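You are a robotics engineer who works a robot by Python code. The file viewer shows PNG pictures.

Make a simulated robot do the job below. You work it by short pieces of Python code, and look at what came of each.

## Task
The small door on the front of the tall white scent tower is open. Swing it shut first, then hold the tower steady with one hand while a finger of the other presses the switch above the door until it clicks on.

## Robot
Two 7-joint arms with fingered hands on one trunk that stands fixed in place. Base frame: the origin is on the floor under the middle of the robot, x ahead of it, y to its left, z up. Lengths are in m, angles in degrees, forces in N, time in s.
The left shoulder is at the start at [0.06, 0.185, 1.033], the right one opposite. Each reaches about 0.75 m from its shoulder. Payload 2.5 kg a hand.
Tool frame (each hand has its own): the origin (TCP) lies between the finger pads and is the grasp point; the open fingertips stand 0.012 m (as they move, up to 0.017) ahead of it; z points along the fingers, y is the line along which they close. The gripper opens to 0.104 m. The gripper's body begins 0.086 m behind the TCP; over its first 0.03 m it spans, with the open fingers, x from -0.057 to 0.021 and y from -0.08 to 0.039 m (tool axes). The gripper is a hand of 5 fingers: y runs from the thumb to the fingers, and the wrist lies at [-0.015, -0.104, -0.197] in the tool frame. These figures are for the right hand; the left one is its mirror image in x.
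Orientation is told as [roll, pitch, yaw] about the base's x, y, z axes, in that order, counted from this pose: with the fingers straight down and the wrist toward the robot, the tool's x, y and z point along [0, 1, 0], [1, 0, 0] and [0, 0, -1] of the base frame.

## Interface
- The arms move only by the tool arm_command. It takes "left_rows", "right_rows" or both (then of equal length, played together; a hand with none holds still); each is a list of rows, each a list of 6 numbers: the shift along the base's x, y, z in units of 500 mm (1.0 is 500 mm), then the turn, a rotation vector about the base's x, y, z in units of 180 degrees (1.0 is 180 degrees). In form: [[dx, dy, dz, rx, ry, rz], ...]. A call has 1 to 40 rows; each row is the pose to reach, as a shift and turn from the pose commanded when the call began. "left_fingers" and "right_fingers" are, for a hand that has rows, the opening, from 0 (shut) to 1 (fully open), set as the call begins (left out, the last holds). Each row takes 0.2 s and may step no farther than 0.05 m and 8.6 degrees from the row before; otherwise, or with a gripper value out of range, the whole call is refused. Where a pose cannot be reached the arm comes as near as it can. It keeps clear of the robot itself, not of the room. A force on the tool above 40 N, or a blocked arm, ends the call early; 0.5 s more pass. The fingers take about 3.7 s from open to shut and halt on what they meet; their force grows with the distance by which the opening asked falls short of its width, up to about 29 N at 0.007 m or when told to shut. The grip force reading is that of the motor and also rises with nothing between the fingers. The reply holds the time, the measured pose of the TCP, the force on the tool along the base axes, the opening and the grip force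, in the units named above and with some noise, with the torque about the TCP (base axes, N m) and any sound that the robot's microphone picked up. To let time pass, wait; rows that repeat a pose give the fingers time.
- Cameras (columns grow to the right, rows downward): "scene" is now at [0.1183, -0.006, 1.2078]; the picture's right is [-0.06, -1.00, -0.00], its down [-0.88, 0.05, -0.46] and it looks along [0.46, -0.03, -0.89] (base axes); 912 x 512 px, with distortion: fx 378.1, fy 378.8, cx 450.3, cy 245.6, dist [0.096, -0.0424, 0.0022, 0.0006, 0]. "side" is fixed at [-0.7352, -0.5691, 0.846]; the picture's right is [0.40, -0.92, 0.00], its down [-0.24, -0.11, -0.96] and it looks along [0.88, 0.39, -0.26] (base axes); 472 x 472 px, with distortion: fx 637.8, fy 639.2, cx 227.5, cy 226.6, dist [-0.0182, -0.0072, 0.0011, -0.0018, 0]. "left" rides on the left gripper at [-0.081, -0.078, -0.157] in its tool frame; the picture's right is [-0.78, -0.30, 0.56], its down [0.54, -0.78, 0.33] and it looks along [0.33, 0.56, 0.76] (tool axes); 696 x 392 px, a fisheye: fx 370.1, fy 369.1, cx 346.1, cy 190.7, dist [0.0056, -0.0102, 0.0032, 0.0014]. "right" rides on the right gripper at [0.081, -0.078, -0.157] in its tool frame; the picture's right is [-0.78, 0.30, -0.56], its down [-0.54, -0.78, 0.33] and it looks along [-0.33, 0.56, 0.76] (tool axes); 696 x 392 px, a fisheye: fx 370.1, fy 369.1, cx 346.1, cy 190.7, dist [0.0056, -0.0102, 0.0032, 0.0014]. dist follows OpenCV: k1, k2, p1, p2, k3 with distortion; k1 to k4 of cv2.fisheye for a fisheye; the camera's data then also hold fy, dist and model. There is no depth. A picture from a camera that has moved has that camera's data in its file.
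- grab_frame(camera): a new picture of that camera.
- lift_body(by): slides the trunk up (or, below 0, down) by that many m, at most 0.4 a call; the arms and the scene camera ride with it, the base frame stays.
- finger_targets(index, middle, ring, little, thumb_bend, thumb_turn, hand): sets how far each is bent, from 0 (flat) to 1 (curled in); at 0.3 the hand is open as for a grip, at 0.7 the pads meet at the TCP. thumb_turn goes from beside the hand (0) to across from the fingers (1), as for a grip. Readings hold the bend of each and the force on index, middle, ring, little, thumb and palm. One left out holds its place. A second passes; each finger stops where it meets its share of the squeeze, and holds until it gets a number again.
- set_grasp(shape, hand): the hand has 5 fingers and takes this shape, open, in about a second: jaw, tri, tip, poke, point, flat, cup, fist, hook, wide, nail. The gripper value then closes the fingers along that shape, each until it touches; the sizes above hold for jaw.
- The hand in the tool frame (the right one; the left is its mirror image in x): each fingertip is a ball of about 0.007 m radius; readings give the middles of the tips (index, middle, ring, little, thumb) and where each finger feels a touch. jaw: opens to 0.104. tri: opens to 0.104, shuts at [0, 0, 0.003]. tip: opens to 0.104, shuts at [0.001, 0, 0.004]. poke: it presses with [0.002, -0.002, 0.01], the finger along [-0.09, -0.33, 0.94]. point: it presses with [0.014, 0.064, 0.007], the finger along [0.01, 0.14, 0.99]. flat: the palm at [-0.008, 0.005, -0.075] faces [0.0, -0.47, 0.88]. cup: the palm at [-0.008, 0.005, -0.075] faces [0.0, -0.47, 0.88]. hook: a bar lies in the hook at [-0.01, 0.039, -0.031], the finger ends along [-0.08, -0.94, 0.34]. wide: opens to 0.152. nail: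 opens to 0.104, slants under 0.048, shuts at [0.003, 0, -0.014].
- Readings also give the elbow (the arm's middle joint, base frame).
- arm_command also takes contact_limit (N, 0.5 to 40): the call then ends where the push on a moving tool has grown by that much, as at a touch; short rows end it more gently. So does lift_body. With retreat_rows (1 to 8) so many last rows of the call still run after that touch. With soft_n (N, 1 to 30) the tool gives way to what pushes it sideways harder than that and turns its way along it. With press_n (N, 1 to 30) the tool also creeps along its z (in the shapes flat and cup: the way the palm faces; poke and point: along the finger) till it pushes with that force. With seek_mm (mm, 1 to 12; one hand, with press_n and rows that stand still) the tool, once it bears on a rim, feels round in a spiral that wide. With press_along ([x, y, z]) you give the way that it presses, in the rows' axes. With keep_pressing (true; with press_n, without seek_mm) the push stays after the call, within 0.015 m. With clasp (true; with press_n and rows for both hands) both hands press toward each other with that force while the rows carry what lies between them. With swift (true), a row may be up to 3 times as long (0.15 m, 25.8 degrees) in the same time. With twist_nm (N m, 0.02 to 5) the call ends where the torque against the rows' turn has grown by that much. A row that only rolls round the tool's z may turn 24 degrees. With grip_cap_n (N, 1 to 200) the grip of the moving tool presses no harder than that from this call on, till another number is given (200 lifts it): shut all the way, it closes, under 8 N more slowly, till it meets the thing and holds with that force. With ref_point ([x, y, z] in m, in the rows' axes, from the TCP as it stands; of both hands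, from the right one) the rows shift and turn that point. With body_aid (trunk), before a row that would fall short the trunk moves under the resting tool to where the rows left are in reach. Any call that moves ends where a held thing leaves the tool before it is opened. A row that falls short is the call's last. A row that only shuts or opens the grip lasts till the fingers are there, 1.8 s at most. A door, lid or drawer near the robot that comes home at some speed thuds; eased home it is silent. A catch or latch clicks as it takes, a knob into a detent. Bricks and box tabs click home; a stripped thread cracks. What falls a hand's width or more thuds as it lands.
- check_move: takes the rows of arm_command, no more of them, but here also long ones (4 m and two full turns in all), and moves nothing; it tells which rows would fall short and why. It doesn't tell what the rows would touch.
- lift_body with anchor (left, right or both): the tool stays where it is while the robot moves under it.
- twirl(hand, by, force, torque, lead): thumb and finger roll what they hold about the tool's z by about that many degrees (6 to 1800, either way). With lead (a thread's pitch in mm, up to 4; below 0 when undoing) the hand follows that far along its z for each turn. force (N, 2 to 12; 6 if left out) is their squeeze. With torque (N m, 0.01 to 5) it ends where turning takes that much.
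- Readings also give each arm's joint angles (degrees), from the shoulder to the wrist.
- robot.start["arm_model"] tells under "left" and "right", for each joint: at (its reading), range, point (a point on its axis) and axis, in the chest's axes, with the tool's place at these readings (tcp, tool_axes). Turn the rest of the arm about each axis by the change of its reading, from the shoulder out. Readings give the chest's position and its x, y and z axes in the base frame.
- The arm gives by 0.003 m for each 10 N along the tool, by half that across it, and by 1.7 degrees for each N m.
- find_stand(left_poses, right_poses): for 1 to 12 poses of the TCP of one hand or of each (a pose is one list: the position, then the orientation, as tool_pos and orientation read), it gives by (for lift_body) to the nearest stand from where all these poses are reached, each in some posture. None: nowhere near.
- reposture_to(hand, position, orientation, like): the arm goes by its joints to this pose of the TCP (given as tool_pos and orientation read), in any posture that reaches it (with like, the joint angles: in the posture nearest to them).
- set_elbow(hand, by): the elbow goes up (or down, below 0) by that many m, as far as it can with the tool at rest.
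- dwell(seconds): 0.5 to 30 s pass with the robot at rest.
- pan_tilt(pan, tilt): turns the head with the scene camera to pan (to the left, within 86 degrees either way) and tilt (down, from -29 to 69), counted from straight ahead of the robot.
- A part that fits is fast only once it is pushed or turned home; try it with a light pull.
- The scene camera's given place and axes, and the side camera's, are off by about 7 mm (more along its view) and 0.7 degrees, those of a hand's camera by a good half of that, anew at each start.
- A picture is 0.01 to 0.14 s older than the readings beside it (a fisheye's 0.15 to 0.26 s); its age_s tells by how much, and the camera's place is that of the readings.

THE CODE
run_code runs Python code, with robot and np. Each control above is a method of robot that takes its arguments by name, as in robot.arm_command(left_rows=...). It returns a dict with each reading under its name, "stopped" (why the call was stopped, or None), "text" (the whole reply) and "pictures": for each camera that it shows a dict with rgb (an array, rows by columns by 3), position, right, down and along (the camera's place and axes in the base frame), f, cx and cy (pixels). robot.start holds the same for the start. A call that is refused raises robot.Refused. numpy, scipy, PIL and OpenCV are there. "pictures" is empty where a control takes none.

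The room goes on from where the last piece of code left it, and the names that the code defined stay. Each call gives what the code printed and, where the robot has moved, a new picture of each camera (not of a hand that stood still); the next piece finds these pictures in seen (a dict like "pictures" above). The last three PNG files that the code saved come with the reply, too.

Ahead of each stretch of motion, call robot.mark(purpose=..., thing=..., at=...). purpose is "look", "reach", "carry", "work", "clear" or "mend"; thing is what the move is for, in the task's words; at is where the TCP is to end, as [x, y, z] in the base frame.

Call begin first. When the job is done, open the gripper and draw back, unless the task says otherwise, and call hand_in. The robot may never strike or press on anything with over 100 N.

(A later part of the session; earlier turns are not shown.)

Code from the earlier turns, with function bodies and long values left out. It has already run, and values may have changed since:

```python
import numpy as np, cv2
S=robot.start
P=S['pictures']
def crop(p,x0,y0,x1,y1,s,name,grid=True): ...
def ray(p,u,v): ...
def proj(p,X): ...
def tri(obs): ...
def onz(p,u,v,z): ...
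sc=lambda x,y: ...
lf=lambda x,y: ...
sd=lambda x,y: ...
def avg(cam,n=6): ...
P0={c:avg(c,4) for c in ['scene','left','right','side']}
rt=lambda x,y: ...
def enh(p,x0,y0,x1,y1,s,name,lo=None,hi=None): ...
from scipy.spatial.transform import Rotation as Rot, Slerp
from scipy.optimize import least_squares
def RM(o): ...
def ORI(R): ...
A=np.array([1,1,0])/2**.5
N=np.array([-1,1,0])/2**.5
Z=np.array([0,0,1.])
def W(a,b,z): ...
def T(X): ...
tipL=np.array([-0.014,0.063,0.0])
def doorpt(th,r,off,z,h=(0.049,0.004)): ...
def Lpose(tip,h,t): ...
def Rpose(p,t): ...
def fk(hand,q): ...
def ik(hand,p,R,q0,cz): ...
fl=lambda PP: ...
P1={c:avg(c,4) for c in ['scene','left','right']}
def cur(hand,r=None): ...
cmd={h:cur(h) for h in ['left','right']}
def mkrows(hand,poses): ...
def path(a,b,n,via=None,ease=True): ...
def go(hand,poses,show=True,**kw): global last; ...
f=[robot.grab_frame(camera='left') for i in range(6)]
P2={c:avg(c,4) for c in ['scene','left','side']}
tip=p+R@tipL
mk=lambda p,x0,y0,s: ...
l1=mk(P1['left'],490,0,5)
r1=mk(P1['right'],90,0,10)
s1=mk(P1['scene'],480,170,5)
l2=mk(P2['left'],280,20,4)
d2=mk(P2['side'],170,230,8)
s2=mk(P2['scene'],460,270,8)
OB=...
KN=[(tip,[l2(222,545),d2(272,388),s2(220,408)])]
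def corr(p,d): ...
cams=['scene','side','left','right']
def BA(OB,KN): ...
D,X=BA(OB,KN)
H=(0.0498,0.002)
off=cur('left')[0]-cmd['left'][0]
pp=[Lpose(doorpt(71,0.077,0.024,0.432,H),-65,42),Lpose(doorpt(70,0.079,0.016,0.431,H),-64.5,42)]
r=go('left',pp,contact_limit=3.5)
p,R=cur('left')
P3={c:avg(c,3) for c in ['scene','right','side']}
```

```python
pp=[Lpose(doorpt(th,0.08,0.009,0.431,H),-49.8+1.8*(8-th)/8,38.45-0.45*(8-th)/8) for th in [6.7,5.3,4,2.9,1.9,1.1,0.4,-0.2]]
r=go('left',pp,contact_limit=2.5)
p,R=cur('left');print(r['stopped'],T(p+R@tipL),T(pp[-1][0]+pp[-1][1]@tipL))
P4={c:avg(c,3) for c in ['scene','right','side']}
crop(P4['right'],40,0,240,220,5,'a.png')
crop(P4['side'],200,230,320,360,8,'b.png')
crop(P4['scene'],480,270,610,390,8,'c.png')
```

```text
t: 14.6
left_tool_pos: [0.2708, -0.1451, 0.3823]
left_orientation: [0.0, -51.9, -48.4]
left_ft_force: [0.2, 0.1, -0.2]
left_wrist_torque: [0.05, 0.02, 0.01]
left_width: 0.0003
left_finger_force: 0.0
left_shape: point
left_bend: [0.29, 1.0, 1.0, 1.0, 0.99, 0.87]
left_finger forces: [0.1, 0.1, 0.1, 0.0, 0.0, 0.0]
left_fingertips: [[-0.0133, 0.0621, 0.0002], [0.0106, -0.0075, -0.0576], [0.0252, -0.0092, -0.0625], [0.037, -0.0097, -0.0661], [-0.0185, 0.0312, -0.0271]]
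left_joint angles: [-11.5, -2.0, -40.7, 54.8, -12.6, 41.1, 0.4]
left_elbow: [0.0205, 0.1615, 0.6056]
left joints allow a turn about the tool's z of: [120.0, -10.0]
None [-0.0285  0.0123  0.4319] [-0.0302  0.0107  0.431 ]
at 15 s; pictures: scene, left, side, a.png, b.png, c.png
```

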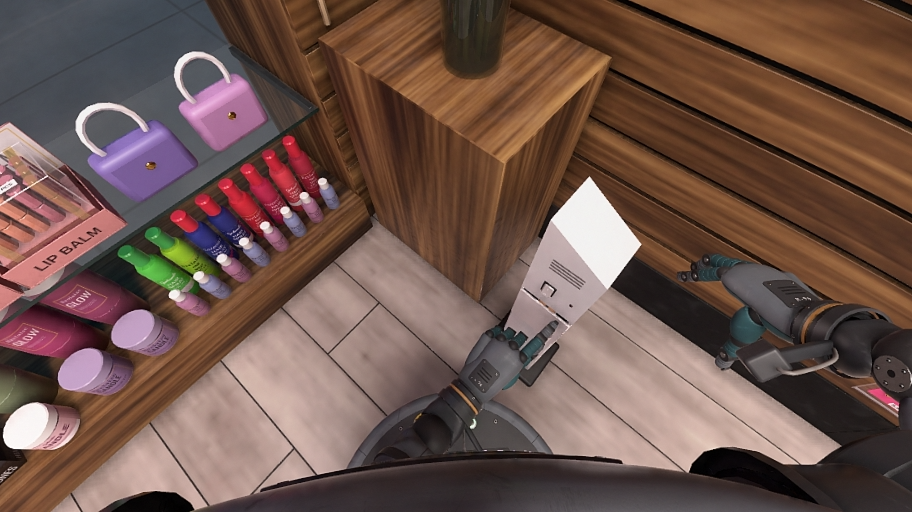

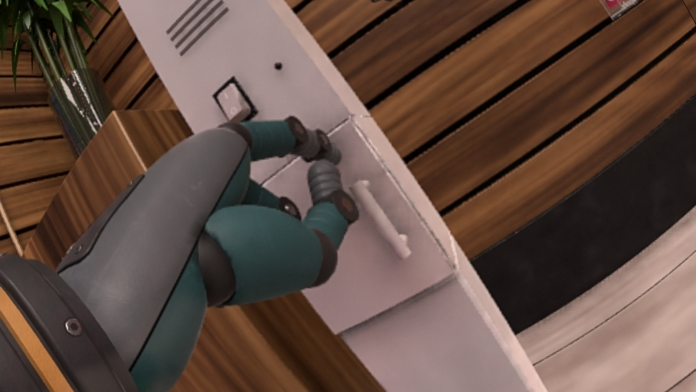

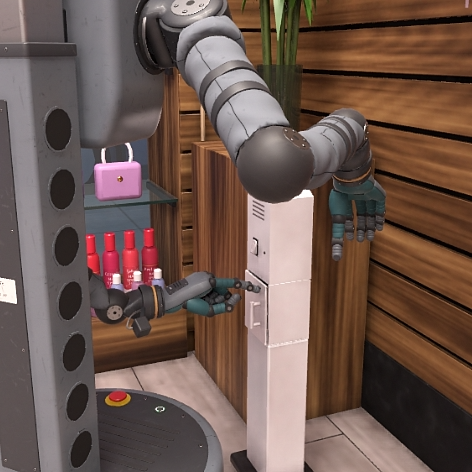

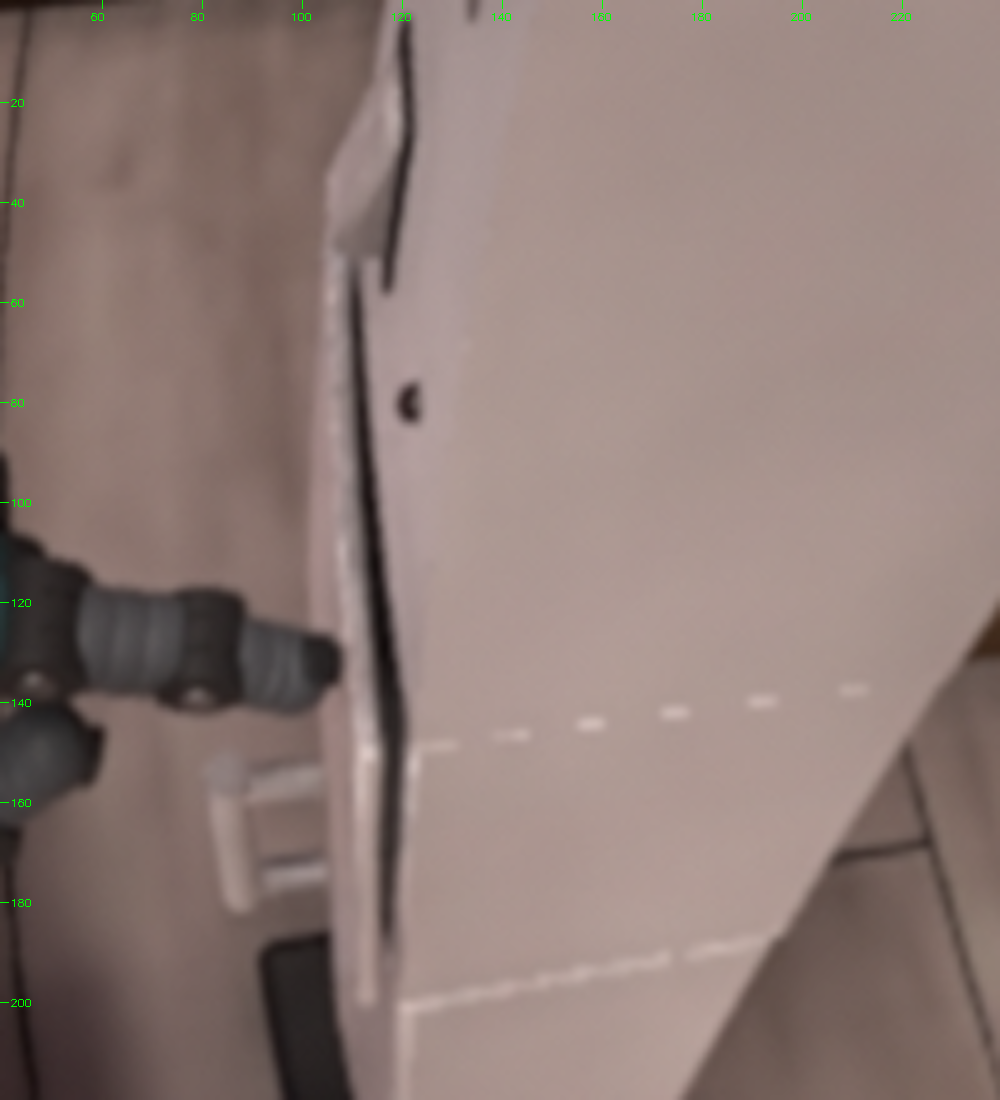

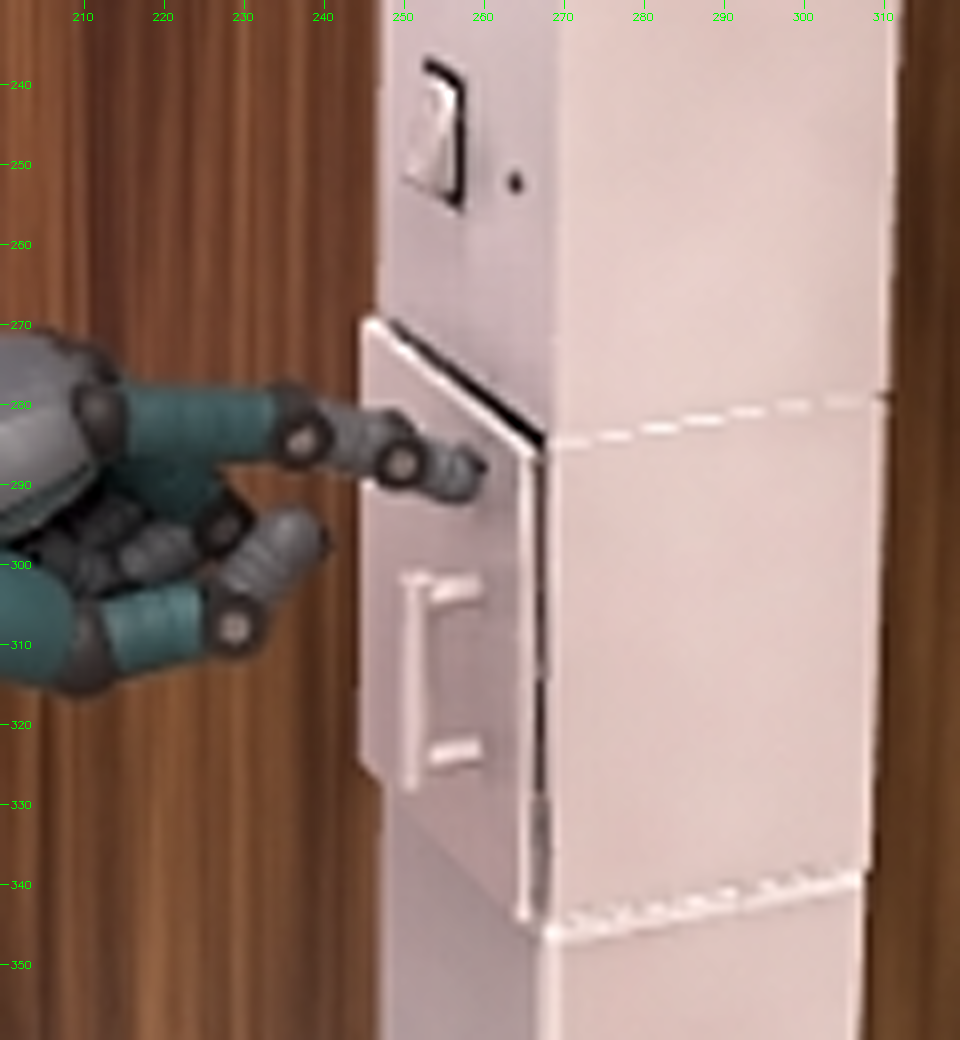

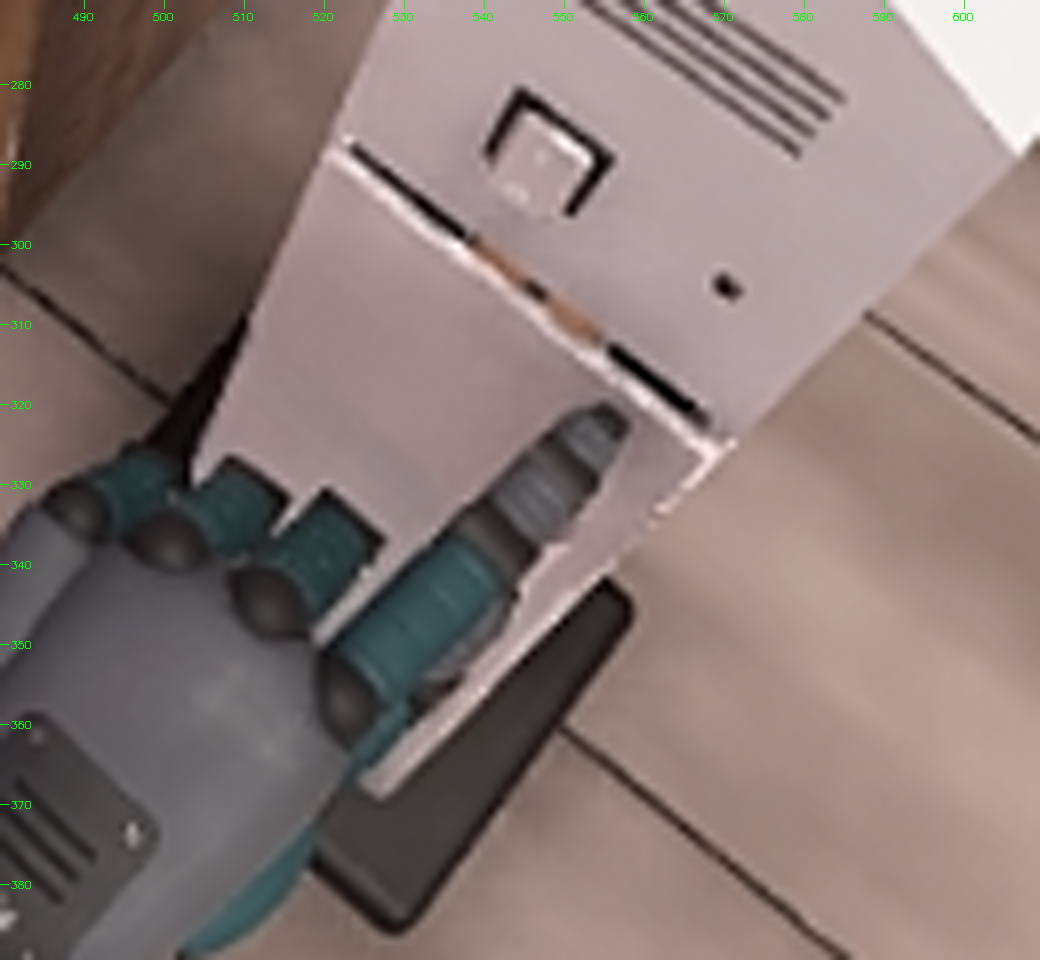

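```python
p0,Rc=cmd['left']
pp=[(p0-N*d,Rc) for d in [0.0008,0.0016,0.0023,0.003]]
r=go('left',pp,contact_limit=2.5)
p,R=cur('left');print(r['stopped'],T(p+R@tipL),T(pp[-1][0]+pp[-1][1]@tipL))
P5={c:avg(c,3) for c in ['scene','right','side','left']}
crop(P5['right'],40,0,240,220,5,'a.png')
crop(P5['side'],200,230,320,360,8,'b.png')
crop(P5['scene'],480,270,610,390,8,'c.png')
```

```text
t: 15.9
left_tool_pos: [0.2722, -0.1471, 0.3814]
left_orientation: [0.1, -52.0, -48.4]
left_ft_force: [-0.8, 0.7, -0.9]
left_wrist_torque: [-0.05, -0.05, -0.03]
left_width: 0.096
left_finger_force: 0.0
left_shape: point
left_bend: [0.3, 1.0, 1.0, 1.0, 0.99, 0.87]
left_finger forces: [1.0, 0.0, 0.1, 0.0, 0.1, 0.1]
left_fingertips: [[-0.0133, 0.0621, 0.0002], [0.0106, -0.0075, -0.0576], [0.0252, -0.0092, -0.0625], [0.037, -0.0097, -0.0661], [-0.0185, 0.0312, -0.0271]]
left_touch: [[-0.0097, 0.0688, 0.0052], -, -, -, -]
left_joint angles: [-10.3, -1.4, -43.1, 54.3, -8.8, 41.0, -1.6]
left_elbow: [0.0241, 0.164, 0.6036]
left joints allow a turn about the tool's z of: [120.0, -20.0]
heard: click
stopped in row 4 (left hand): the force on the tool changed by as much as was asked; the commanded pose now lies on the row's line, as far along as the tool got
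stopped in row 4 (left hand): the force on the tool changed by as much as was asked; the commanded pose now lies on the row's line, as far along as the tool got [-0.0289  0.01    0.431 ] [-0.0302  0.0077  0.431 ]
at 16 s; pictures: scene, left, side, a.png, b.png, c.png
```

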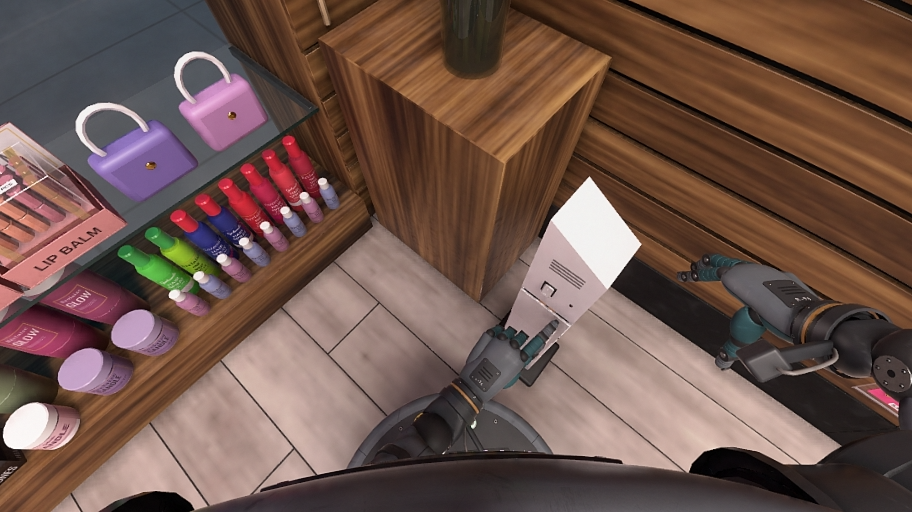

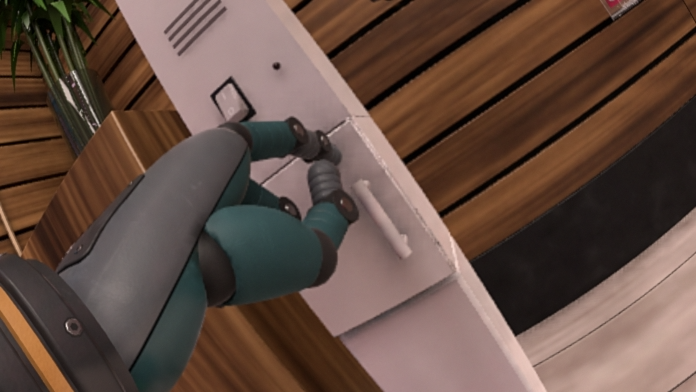

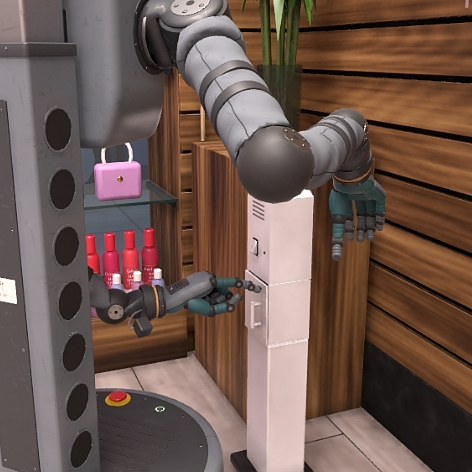

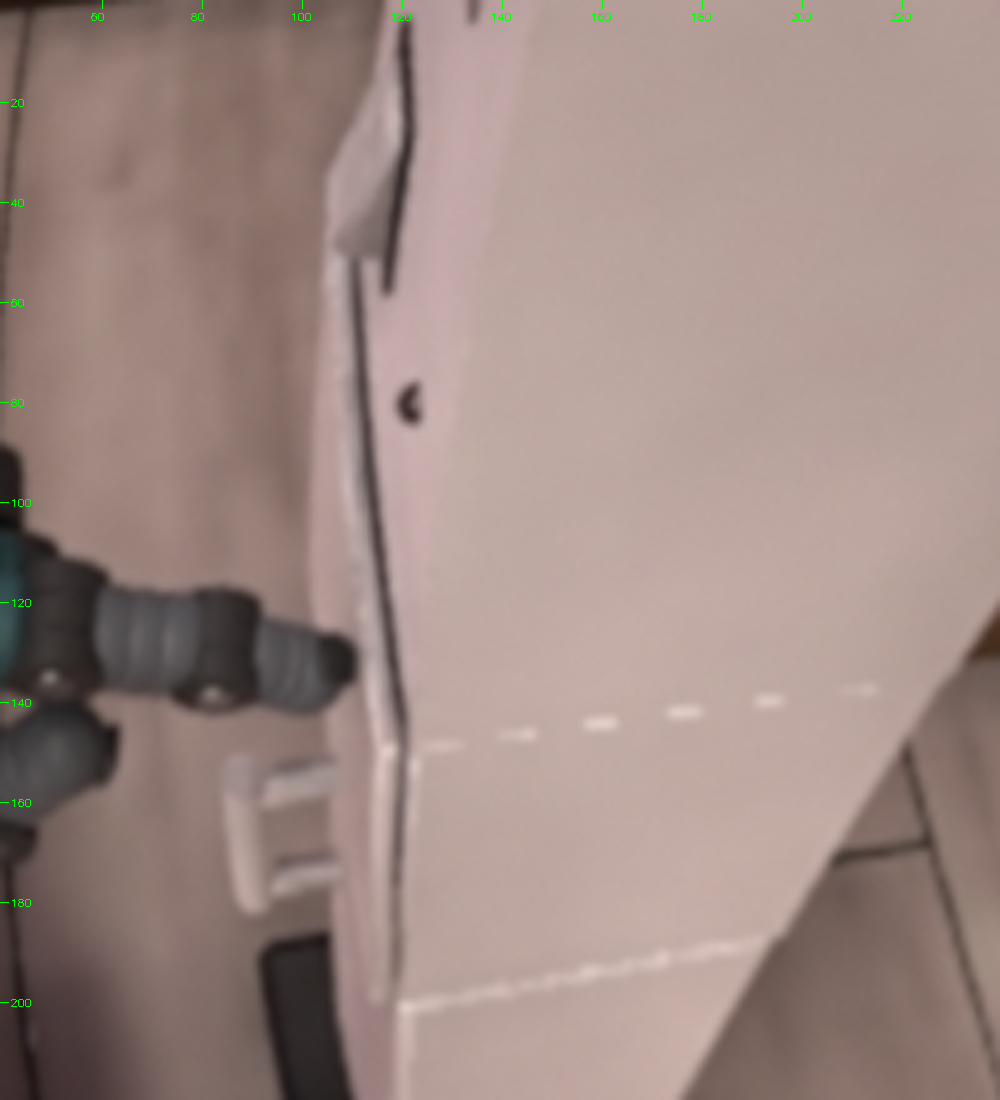

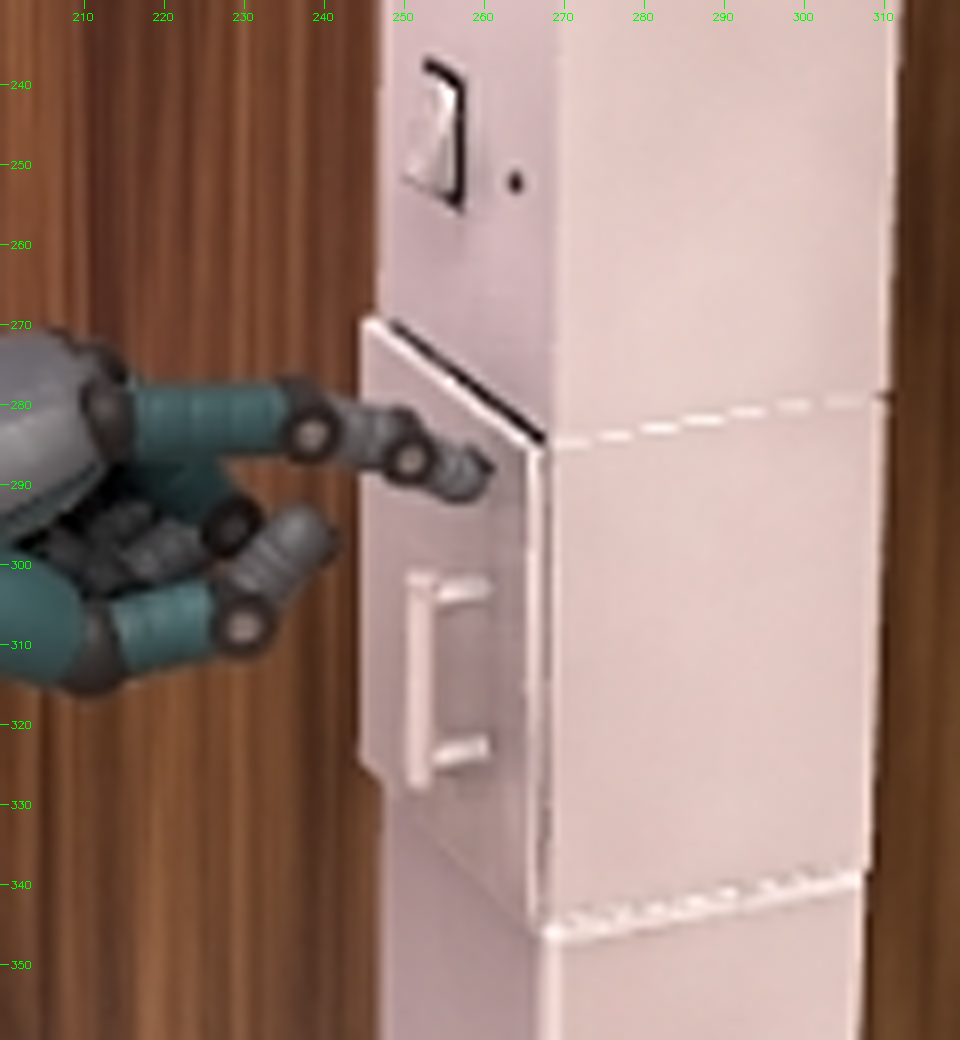

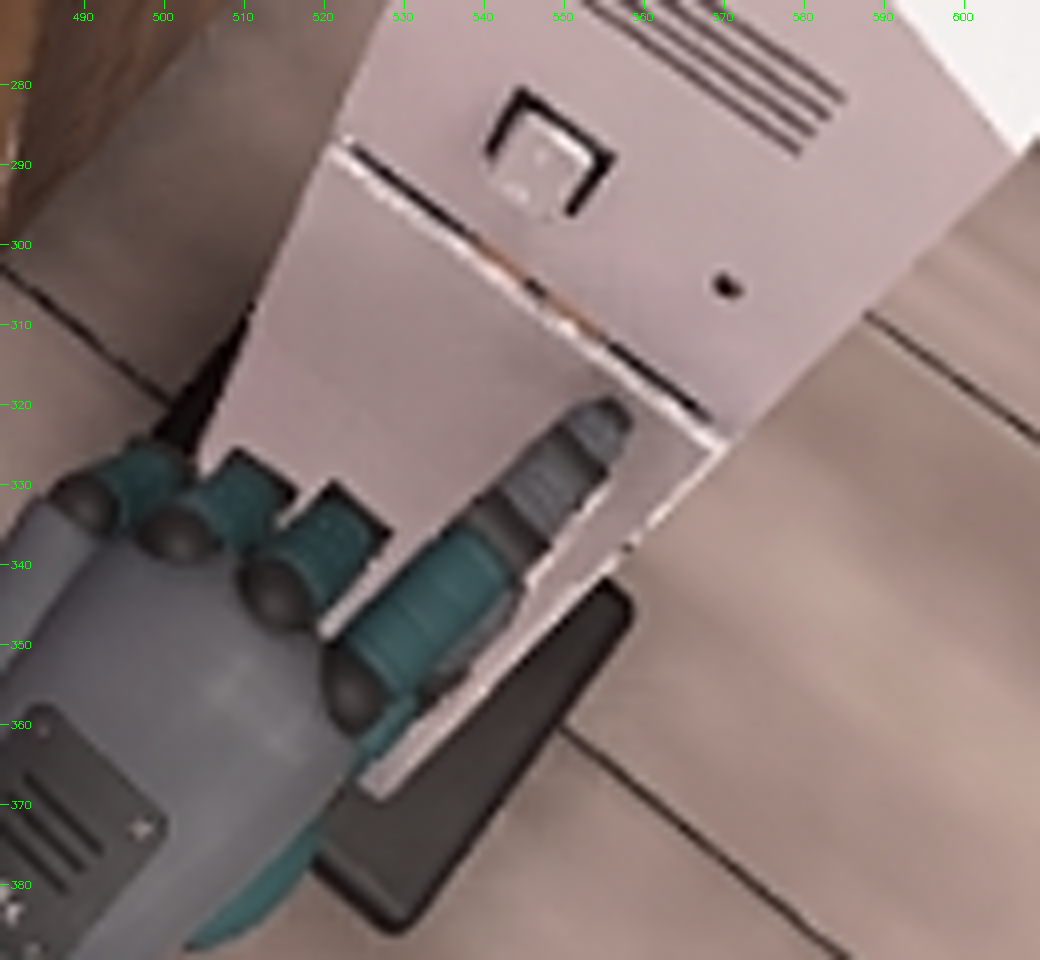

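```python
cmd['left']=(p0-N*0.002,Rc)
cmd['right']=(np.mean([cur('right')[0],cmd['right'][0],np.array(S['right_tool_pos'])-[0,0,0.16]],0),RM([0,0,0]));print(cmd['right'][0],cur('right')[0])
Lpre=Lpose(W(0.0105,0.032,0.4942),-45,41)
Rpre=Rpose(W(-0.082,-0.0443,0.584),12)
Rgrip=Rpose(W(-0.030,-0.0443,0.575),12)
n=16
pl=path(cmd['left'],Lpre,n,via=cmd['left'][0]+N*0.035+Z*0.008)
pr=path(cmd['right'],Rpre,n,via=Rpre[0]-A*0.06+Z*0.003)
box=np.array([[x,y,z] for x in(-0.058,0.024) for y in(-0.068,0.074) for z in(-0.129,0.011)])
for (p,R),(q,Q) in zip(pl,pr): print(T(p+R@tipL),T(q),max(T(q+Q@b)[0] for b in box).round(3),(q+Q@[0.081,-0.078,-0.157]))
print(robot.check_move(left_rows=mkrows('left',pl+[Lpre]),right_rows=mkrows('right',pr+[Rgrip]))['text'])
```

```text
[ 0.2575 -0.3513  0.5436] [ 0.2578 -0.3504  0.5426]
[-0.0301  0.0111  0.4316] [-0.1655 -0.0831  0.5467] -0.097 [ 0.1775 -0.2724  0.7059]
[-0.0298  0.014   0.4325] [-0.1629 -0.0794  0.5506] -0.095 [ 0.1749 -0.2751  0.7121]
[-0.0292  0.0172  0.4339] [-0.1596 -0.0752  0.5548] -0.093 [ 0.1718 -0.2786  0.7185]
[-0.0282  0.0205  0.4359] [-0.1557 -0.0708  0.5593] -0.091 [ 0.1682 -0.2825  0.7245]
[-0.0268  0.0236  0.4385] [-0.151  -0.0664  0.5638] -0.088 [ 0.1643 -0.2868  0.7297]
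[-0.0249  0.0266  0.4417] [-0.1457 -0.0622  0.5681] -0.086 [ 0.1602 -0.2912  0.7335]
[-0.0225  0.0291  0.4457] [-0.1398 -0.0583  0.572 ] -0.084 [ 0.156  -0.2955  0.7355]
[-0.0196  0.0312  0.4503] [-0.1334 -0.0547  0.5754] -0.082 [ 0.1519 -0.2993  0.7357]
[-0.0162  0.0327  0.4555] [-0.1265 -0.0517  0.5783] -0.08 [ 0.1481 -0.3025  0.7341]
[-0.0124  0.0337  0.4612] [-0.1194 -0.0493  0.5805] -0.078 [ 0.1448 -0.3049  0.7307]
[-0.0083  0.0342  0.4672] [-0.1121 -0.0474  0.5822] -0.076 [ 0.1419 -0.3063  0.7258]
[-0.0041  0.0343  0.4734] [-0.1049 -0.046   0.5833] -0.074 [ 0.1397 -0.3068  0.7199]
[0.0001 0.034  0.4794] [-0.0981 -0.0451  0.5839] -0.072 [ 0.1382 -0.3065  0.7134]
[0.0041 0.0334 0.4851] [-0.0918 -0.0446  0.5842] -0.07 [ 0.1372 -0.3055  0.7069]
[0.0076 0.0327 0.4901] [-0.0864 -0.0444  0.5842] -0.068 [ 0.1367 -0.3042  0.7009]
[0.0105 0.032  0.4942] [-0.082  -0.0443  0.584 ] -0.066 [ 0.1365 -0.3028  0.6959]
every row is in reach
left fingertips at the last pose, as now bent (base frame): [[0.299, -0.14, 0.493], [0.253, -0.06, 0.479], [0.26, -0.046, 0.481], [0.266, -0.035, 0.482], [0.267, -0.114, 0.487]]
right fingertips at the last pose, as now bent (base frame): [[0.369, -0.262, 0.581], [0.367, -0.264, 0.564], [0.362, -0.27, 0.549], [0.345, -0.284, 0.538], [0.284, -0.181, 0.576]]
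at 16 s; pictures: scene, side
```

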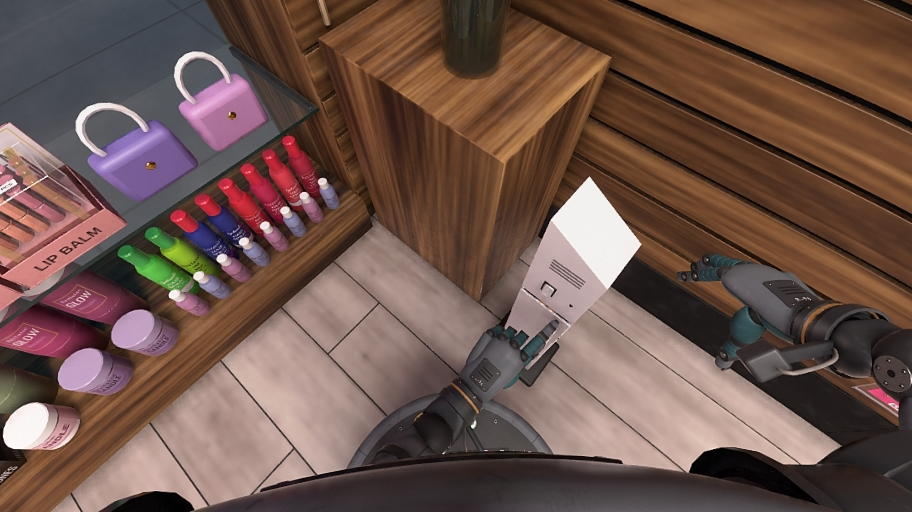

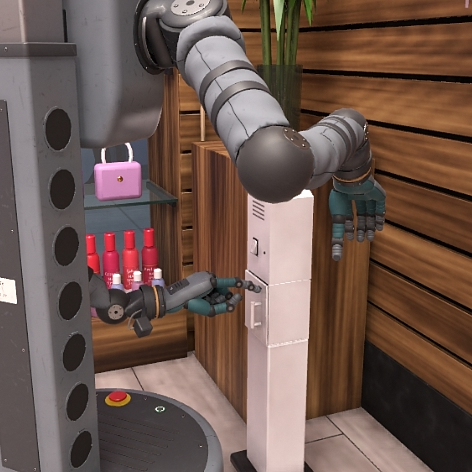

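```python
robot.mark(purpose='reach',thing='scent tower',at=[float(x) for x in Rgrip[0]])
r=robot.arm_command(left_rows=mkrows('left',pl),right_rows=mkrows('right',pr));last=r;print(r['text'])
if r['stopped'] is None: cmd['left']=pl[-1];cmd['right']=pr[-1]
p,R=cur('left');print(T(p+R@tipL));q,Q=cur('right');print(T(q),[T(q+Q@f) for f in r['right_fingertips']])
P6={c:avg(c,3) for c in ['scene','right','side','left']}
crop(P6['scene'],490,160,740,370,4,'a.png')
crop(P6['left'],270,70,430,230,6,'b.png')
```

```text
t: 19.6
left_tool_pos: [0.2813, -0.104, 0.4443]
left_orientation: [0.5, -49.2, -45.6]
left_ft_force: [0.1, -0.7, -0.7]
left_wrist_torque: [-0.05, -0.02, 0.02]
left_width: 0.096
left_finger_force: 0.0
left_shape: point
left_bend: [0.29, 1.0, 1.0, 1.0, 0.99, 0.87]
left_finger forces: [0.0, 0.0, 0.0, 0.0, 0.0, 0.0]
left_fingertips: [[-0.014, 0.0628, -0.0003], [0.0106, -0.0075, -0.0576], [0.0252, -0.0092, -0.0625], [0.037, -0.0097, -0.0661], [-0.0185, 0.0312, -0.0271]]
left_joint angles: [-20.5, 10.8, -41.5, 88.0, -7.7, 20.4, 1.0]
left_elbow: [-0.0209, 0.2202, 0.6166]
right_tool_pos: [0.287, -0.2618, 0.5836]
right_orientation: [78.2, 0.0, -44.8]
right_ft_force: [0.5, 0.0, 0.7]
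right_wrist_torque: [-0.01, -0.03, 0.04]
right_width: 0.1036
right_finger_force: 0.1
right_shape: jaw
right_bend: [0.3, 0.3, 0.3, 0.3, 0.3, 0.97]
right_finger forces: [0.0, 0.1, 0.0, 0.0, 0.1, 0.1]
right_fingertips: [[0.0053, 0.058, 0.0029], [-0.0115, 0.0586, 0.0036], [-0.0282, 0.0589, 0.0009], [-0.0428, 0.0567, -0.0193], [-0.0001, -0.0592, 0.0016]]
right_joint angles: [-47.1, -2.7, 36.3, 119.5, 113.2, -40.2, -13.7]
right_elbow: [-0.128, -0.184, 0.6757]
left joints allow a turn about the tool's z of: [130.0, -30.0]
right joints allow a turn about the tool's z of: [10.0, -170.0]
trunk travel left (down, up): [-0.428, 0.422]
chest position: [-0.0006, -0.0009, 0.8739]
chest axes: [[1.0, 0.0, -0.0002], [0.0, 1.0, 0.0008], [0.0002, -0.0008, 1.0]]
head pan, tilt: [-3.5, 62.3]
[0.0098 0.0308 0.4919]
[-0.0833 -0.0437  0.5836] [array([-0.0792, -0.1017,  0.5882]), array([-0.0819, -0.1023,  0.5716]), array([-0.088 , -0.1026,  0.5558]), array([-0.1107, -0.1005,  0.5457]), array([-0.082 ,  0.0155,  0.5832])]
at 20 s; pictures: scene, right, left, side, a.png, b.png
```

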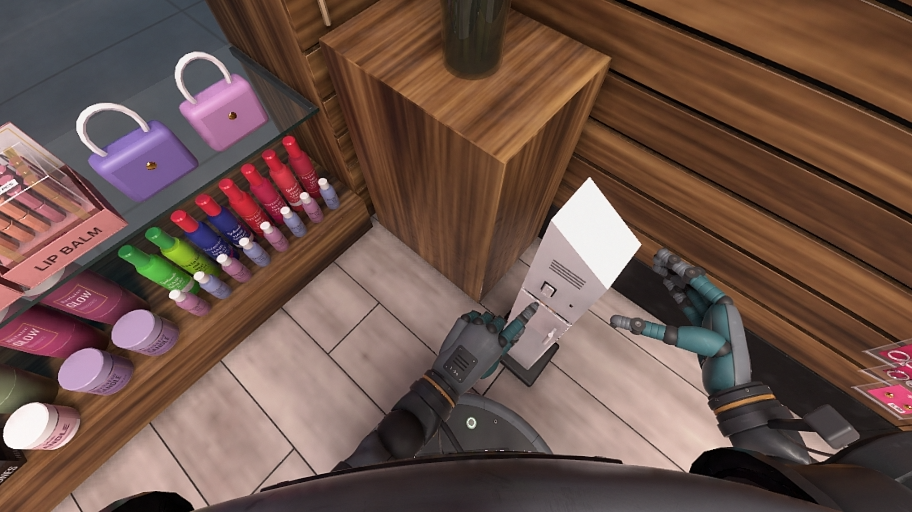

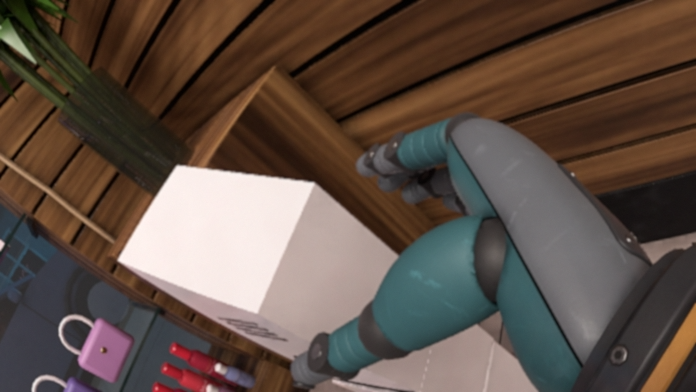

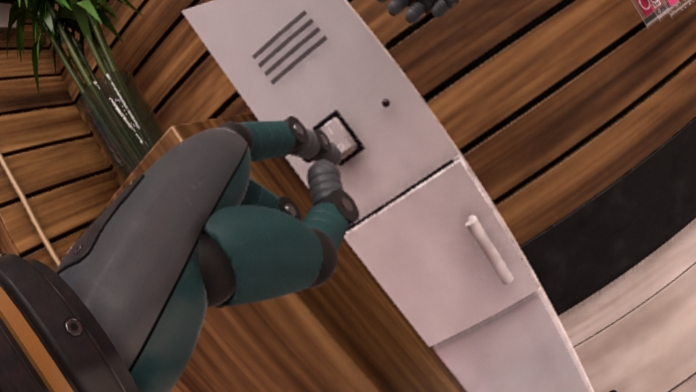

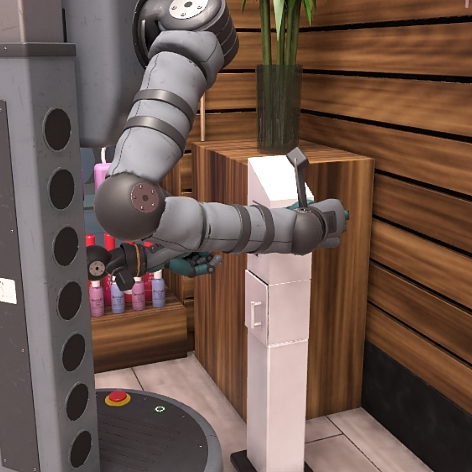

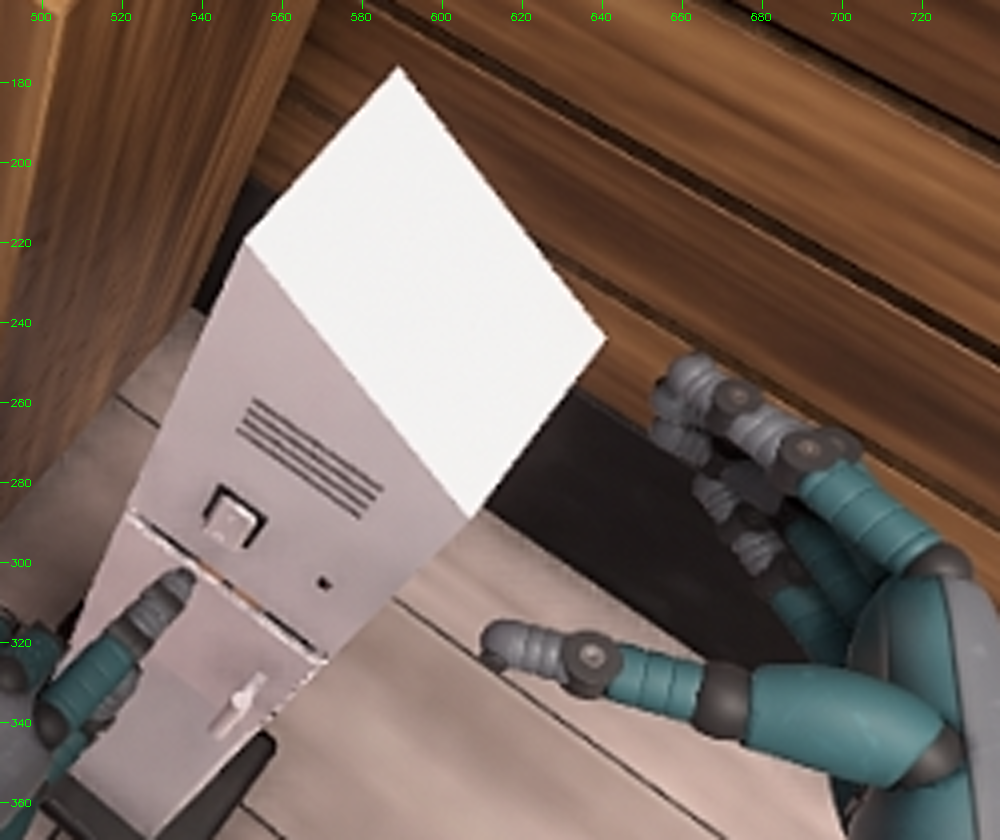

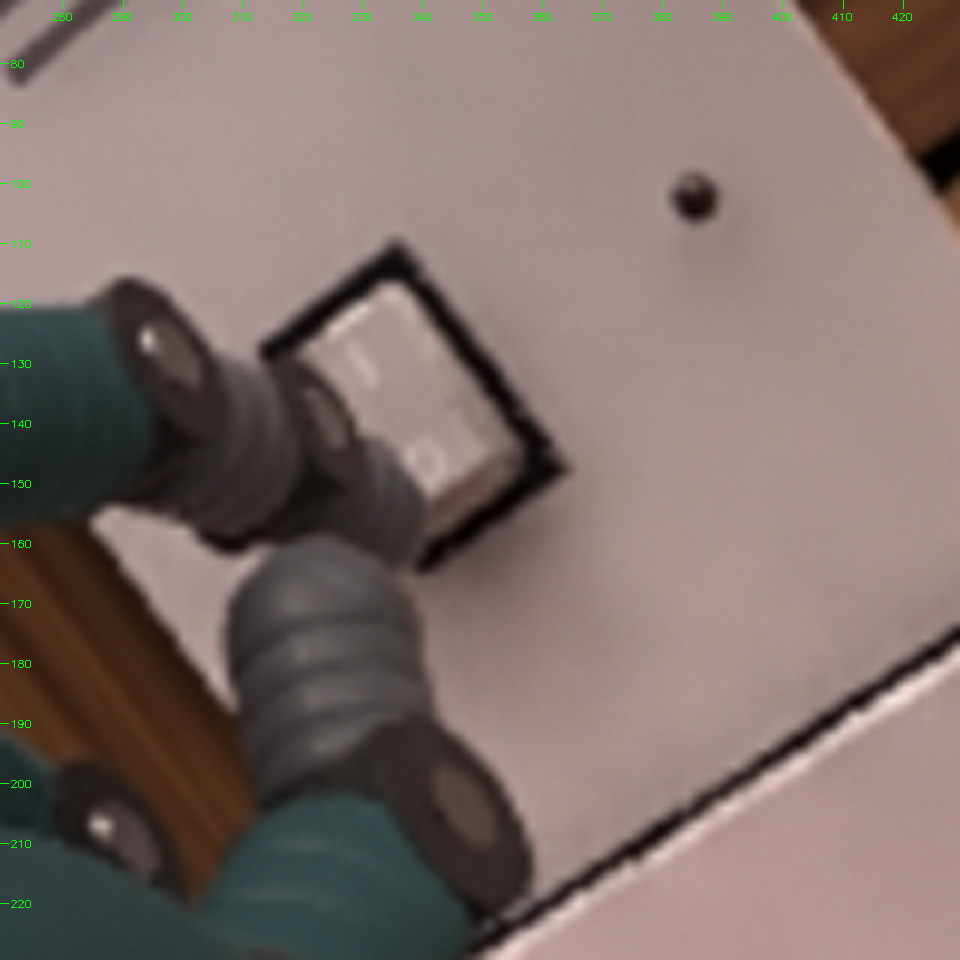

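```python
for c in P6: P6[c]['cam']=c
Cc=lambda p:corr(p,D[cams.index(p['cam'])])
s6=mk(Cc(P6['scene']),490,160,4)
for k,xy,z in [('thumbtip',(505,643),0.583),('thumbIP',(590,664),0.588),('thumbIPinner',(608,637),0.588),('thumbMP',(720,700),0.595),('idx tip',(690,378),0.588),('idxDIP',(737,405),0.591),('DIPinner',(720,425),0.591),('PIP',(808,460),0.596),('PIPinner',(785,480),0.596),('FR',(471,519),0.6035),('BR',(607,338),0.6035)]:
    print(k,T(onz(*s6(*xy),z)))
for k in ['topFR','topBR','topFL','topBL']: print(k,proj(Cc(P6['right']),X[k]))
l6=mk(Cc(P6['left']),270,70,6)
for k,xy in [('O',(425,459)),('I',(362,365)),('swTR',(398,238)),('swBR',(573,467)),('led',(695,197))]: print(k,proj(Cc(P6['left']),X[k]),l6(*xy)[1:])
crop(P6['right'],100,120,420,392,3,'a.png')
```

```text
thumbtip [-0.08    0.0158  0.583 ]
thumbIP [-0.1015  0.0071  0.588 ]
thumbIPinner [-0.1014 -0.0042  0.588 ]
thumbMP [-0.1332 -0.0047  0.595 ]
idx tip [-0.078  -0.1032  0.588 ]
idxDIP [-0.0934 -0.1015  0.591 ]
DIPinner [-0.0928 -0.0912  0.591 ]
PIP [-0.1178 -0.094   0.596 ]
PIPinner [-0.1156 -0.0828  0.596 ]
FR [-0.0498 -0.0018  0.6035]
BR [-0.0494 -0.0871  0.6035]
topFR [[251.8672 313.923 ]]
topBR [[309.6359 181.9498]]
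topFL [[115.3834 261.544 ]]
topBL [[172.5262 165.9928]]
O [[340.4962 145.7146]] (340.3333333333333, 146.0)
I [[330.5497 129.9158]] (329.8333333333333, 130.33333333333334)
swTR [[336.5096 108.4818]] (335.8333333333333, 109.16666666666666)
swBR [[364.5794 147.2192]] (365.0, 147.33333333333331)
led [[385.6572 102.0262]] (385.3333333333333, 102.33333333333334)
at 20 s; pictures: a.png
```

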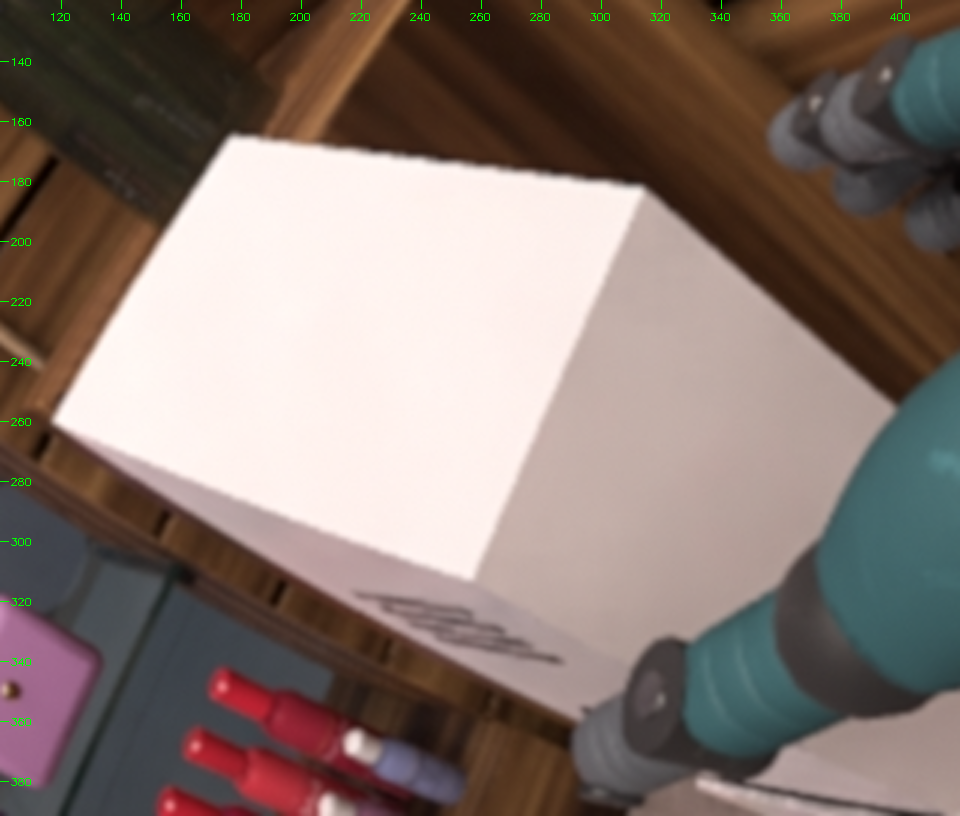

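```python
Rgrip=Rpose(W(-0.0395,-0.0436,0.577),10)
robot.mark(purpose='reach',thing='scent tower',at=[float(x) for x in Rgrip[0]])
r=go('right',path(cmd['right'],Rgrip,8),contact_limit=3)
q,Q=cur('right');print(r['stopped'],T(q),[T(q+Q@f) for f in r['right_fingertips']])
P7={c:avg(c,3) for c in ['scene']}
crop(P7['scene'],490,160,740,370,4,'a.png')
```

```text
t: 21.9
right_tool_pos: [0.3179, -0.2316, 0.5783]
right_orientation: [79.5, 0.1, -44.8]
right_ft_force: [-0.6, -0.9, 0.5]
right_wrist_torque: [-0.03, 0.0, 0.02]
right_width: 0.1036
right_finger_force: 0.0
right_shape: jaw
right_bend: [0.3, 0.3, 0.3, 0.3, 0.3, 0.97]
right_finger forces: [0.0, 0.0, 0.1, 0.0, 0.0, 0.0]
right_fingertips: [[0.0053, 0.058, 0.0029], [-0.0115, 0.0586, 0.0036], [-0.0282, 0.0589, 0.0009], [-0.0428, 0.0567, -0.0193], [-0.0001, -0.0592, 0.0016]]
right_joint angles: [-45.4, 1.0, 25.4, 119.5, 113.6, -29.3, -16.4]
right_elbow: [-0.1195, -0.1948, 0.6731]
right joints allow a turn about the tool's z of: [10.0, -180.0]
None [-0.0401 -0.0442  0.5783] [array([-0.0361, -0.1022,  0.5829]), array([-0.0384, -0.1028,  0.5662]), array([-0.0441, -0.1031,  0.5503]), array([-0.0667, -0.1009,  0.5396]), array([-0.0387,  0.015 ,  0.578 ])]
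at 22 s; pictures: scene, right, side, a.png
```

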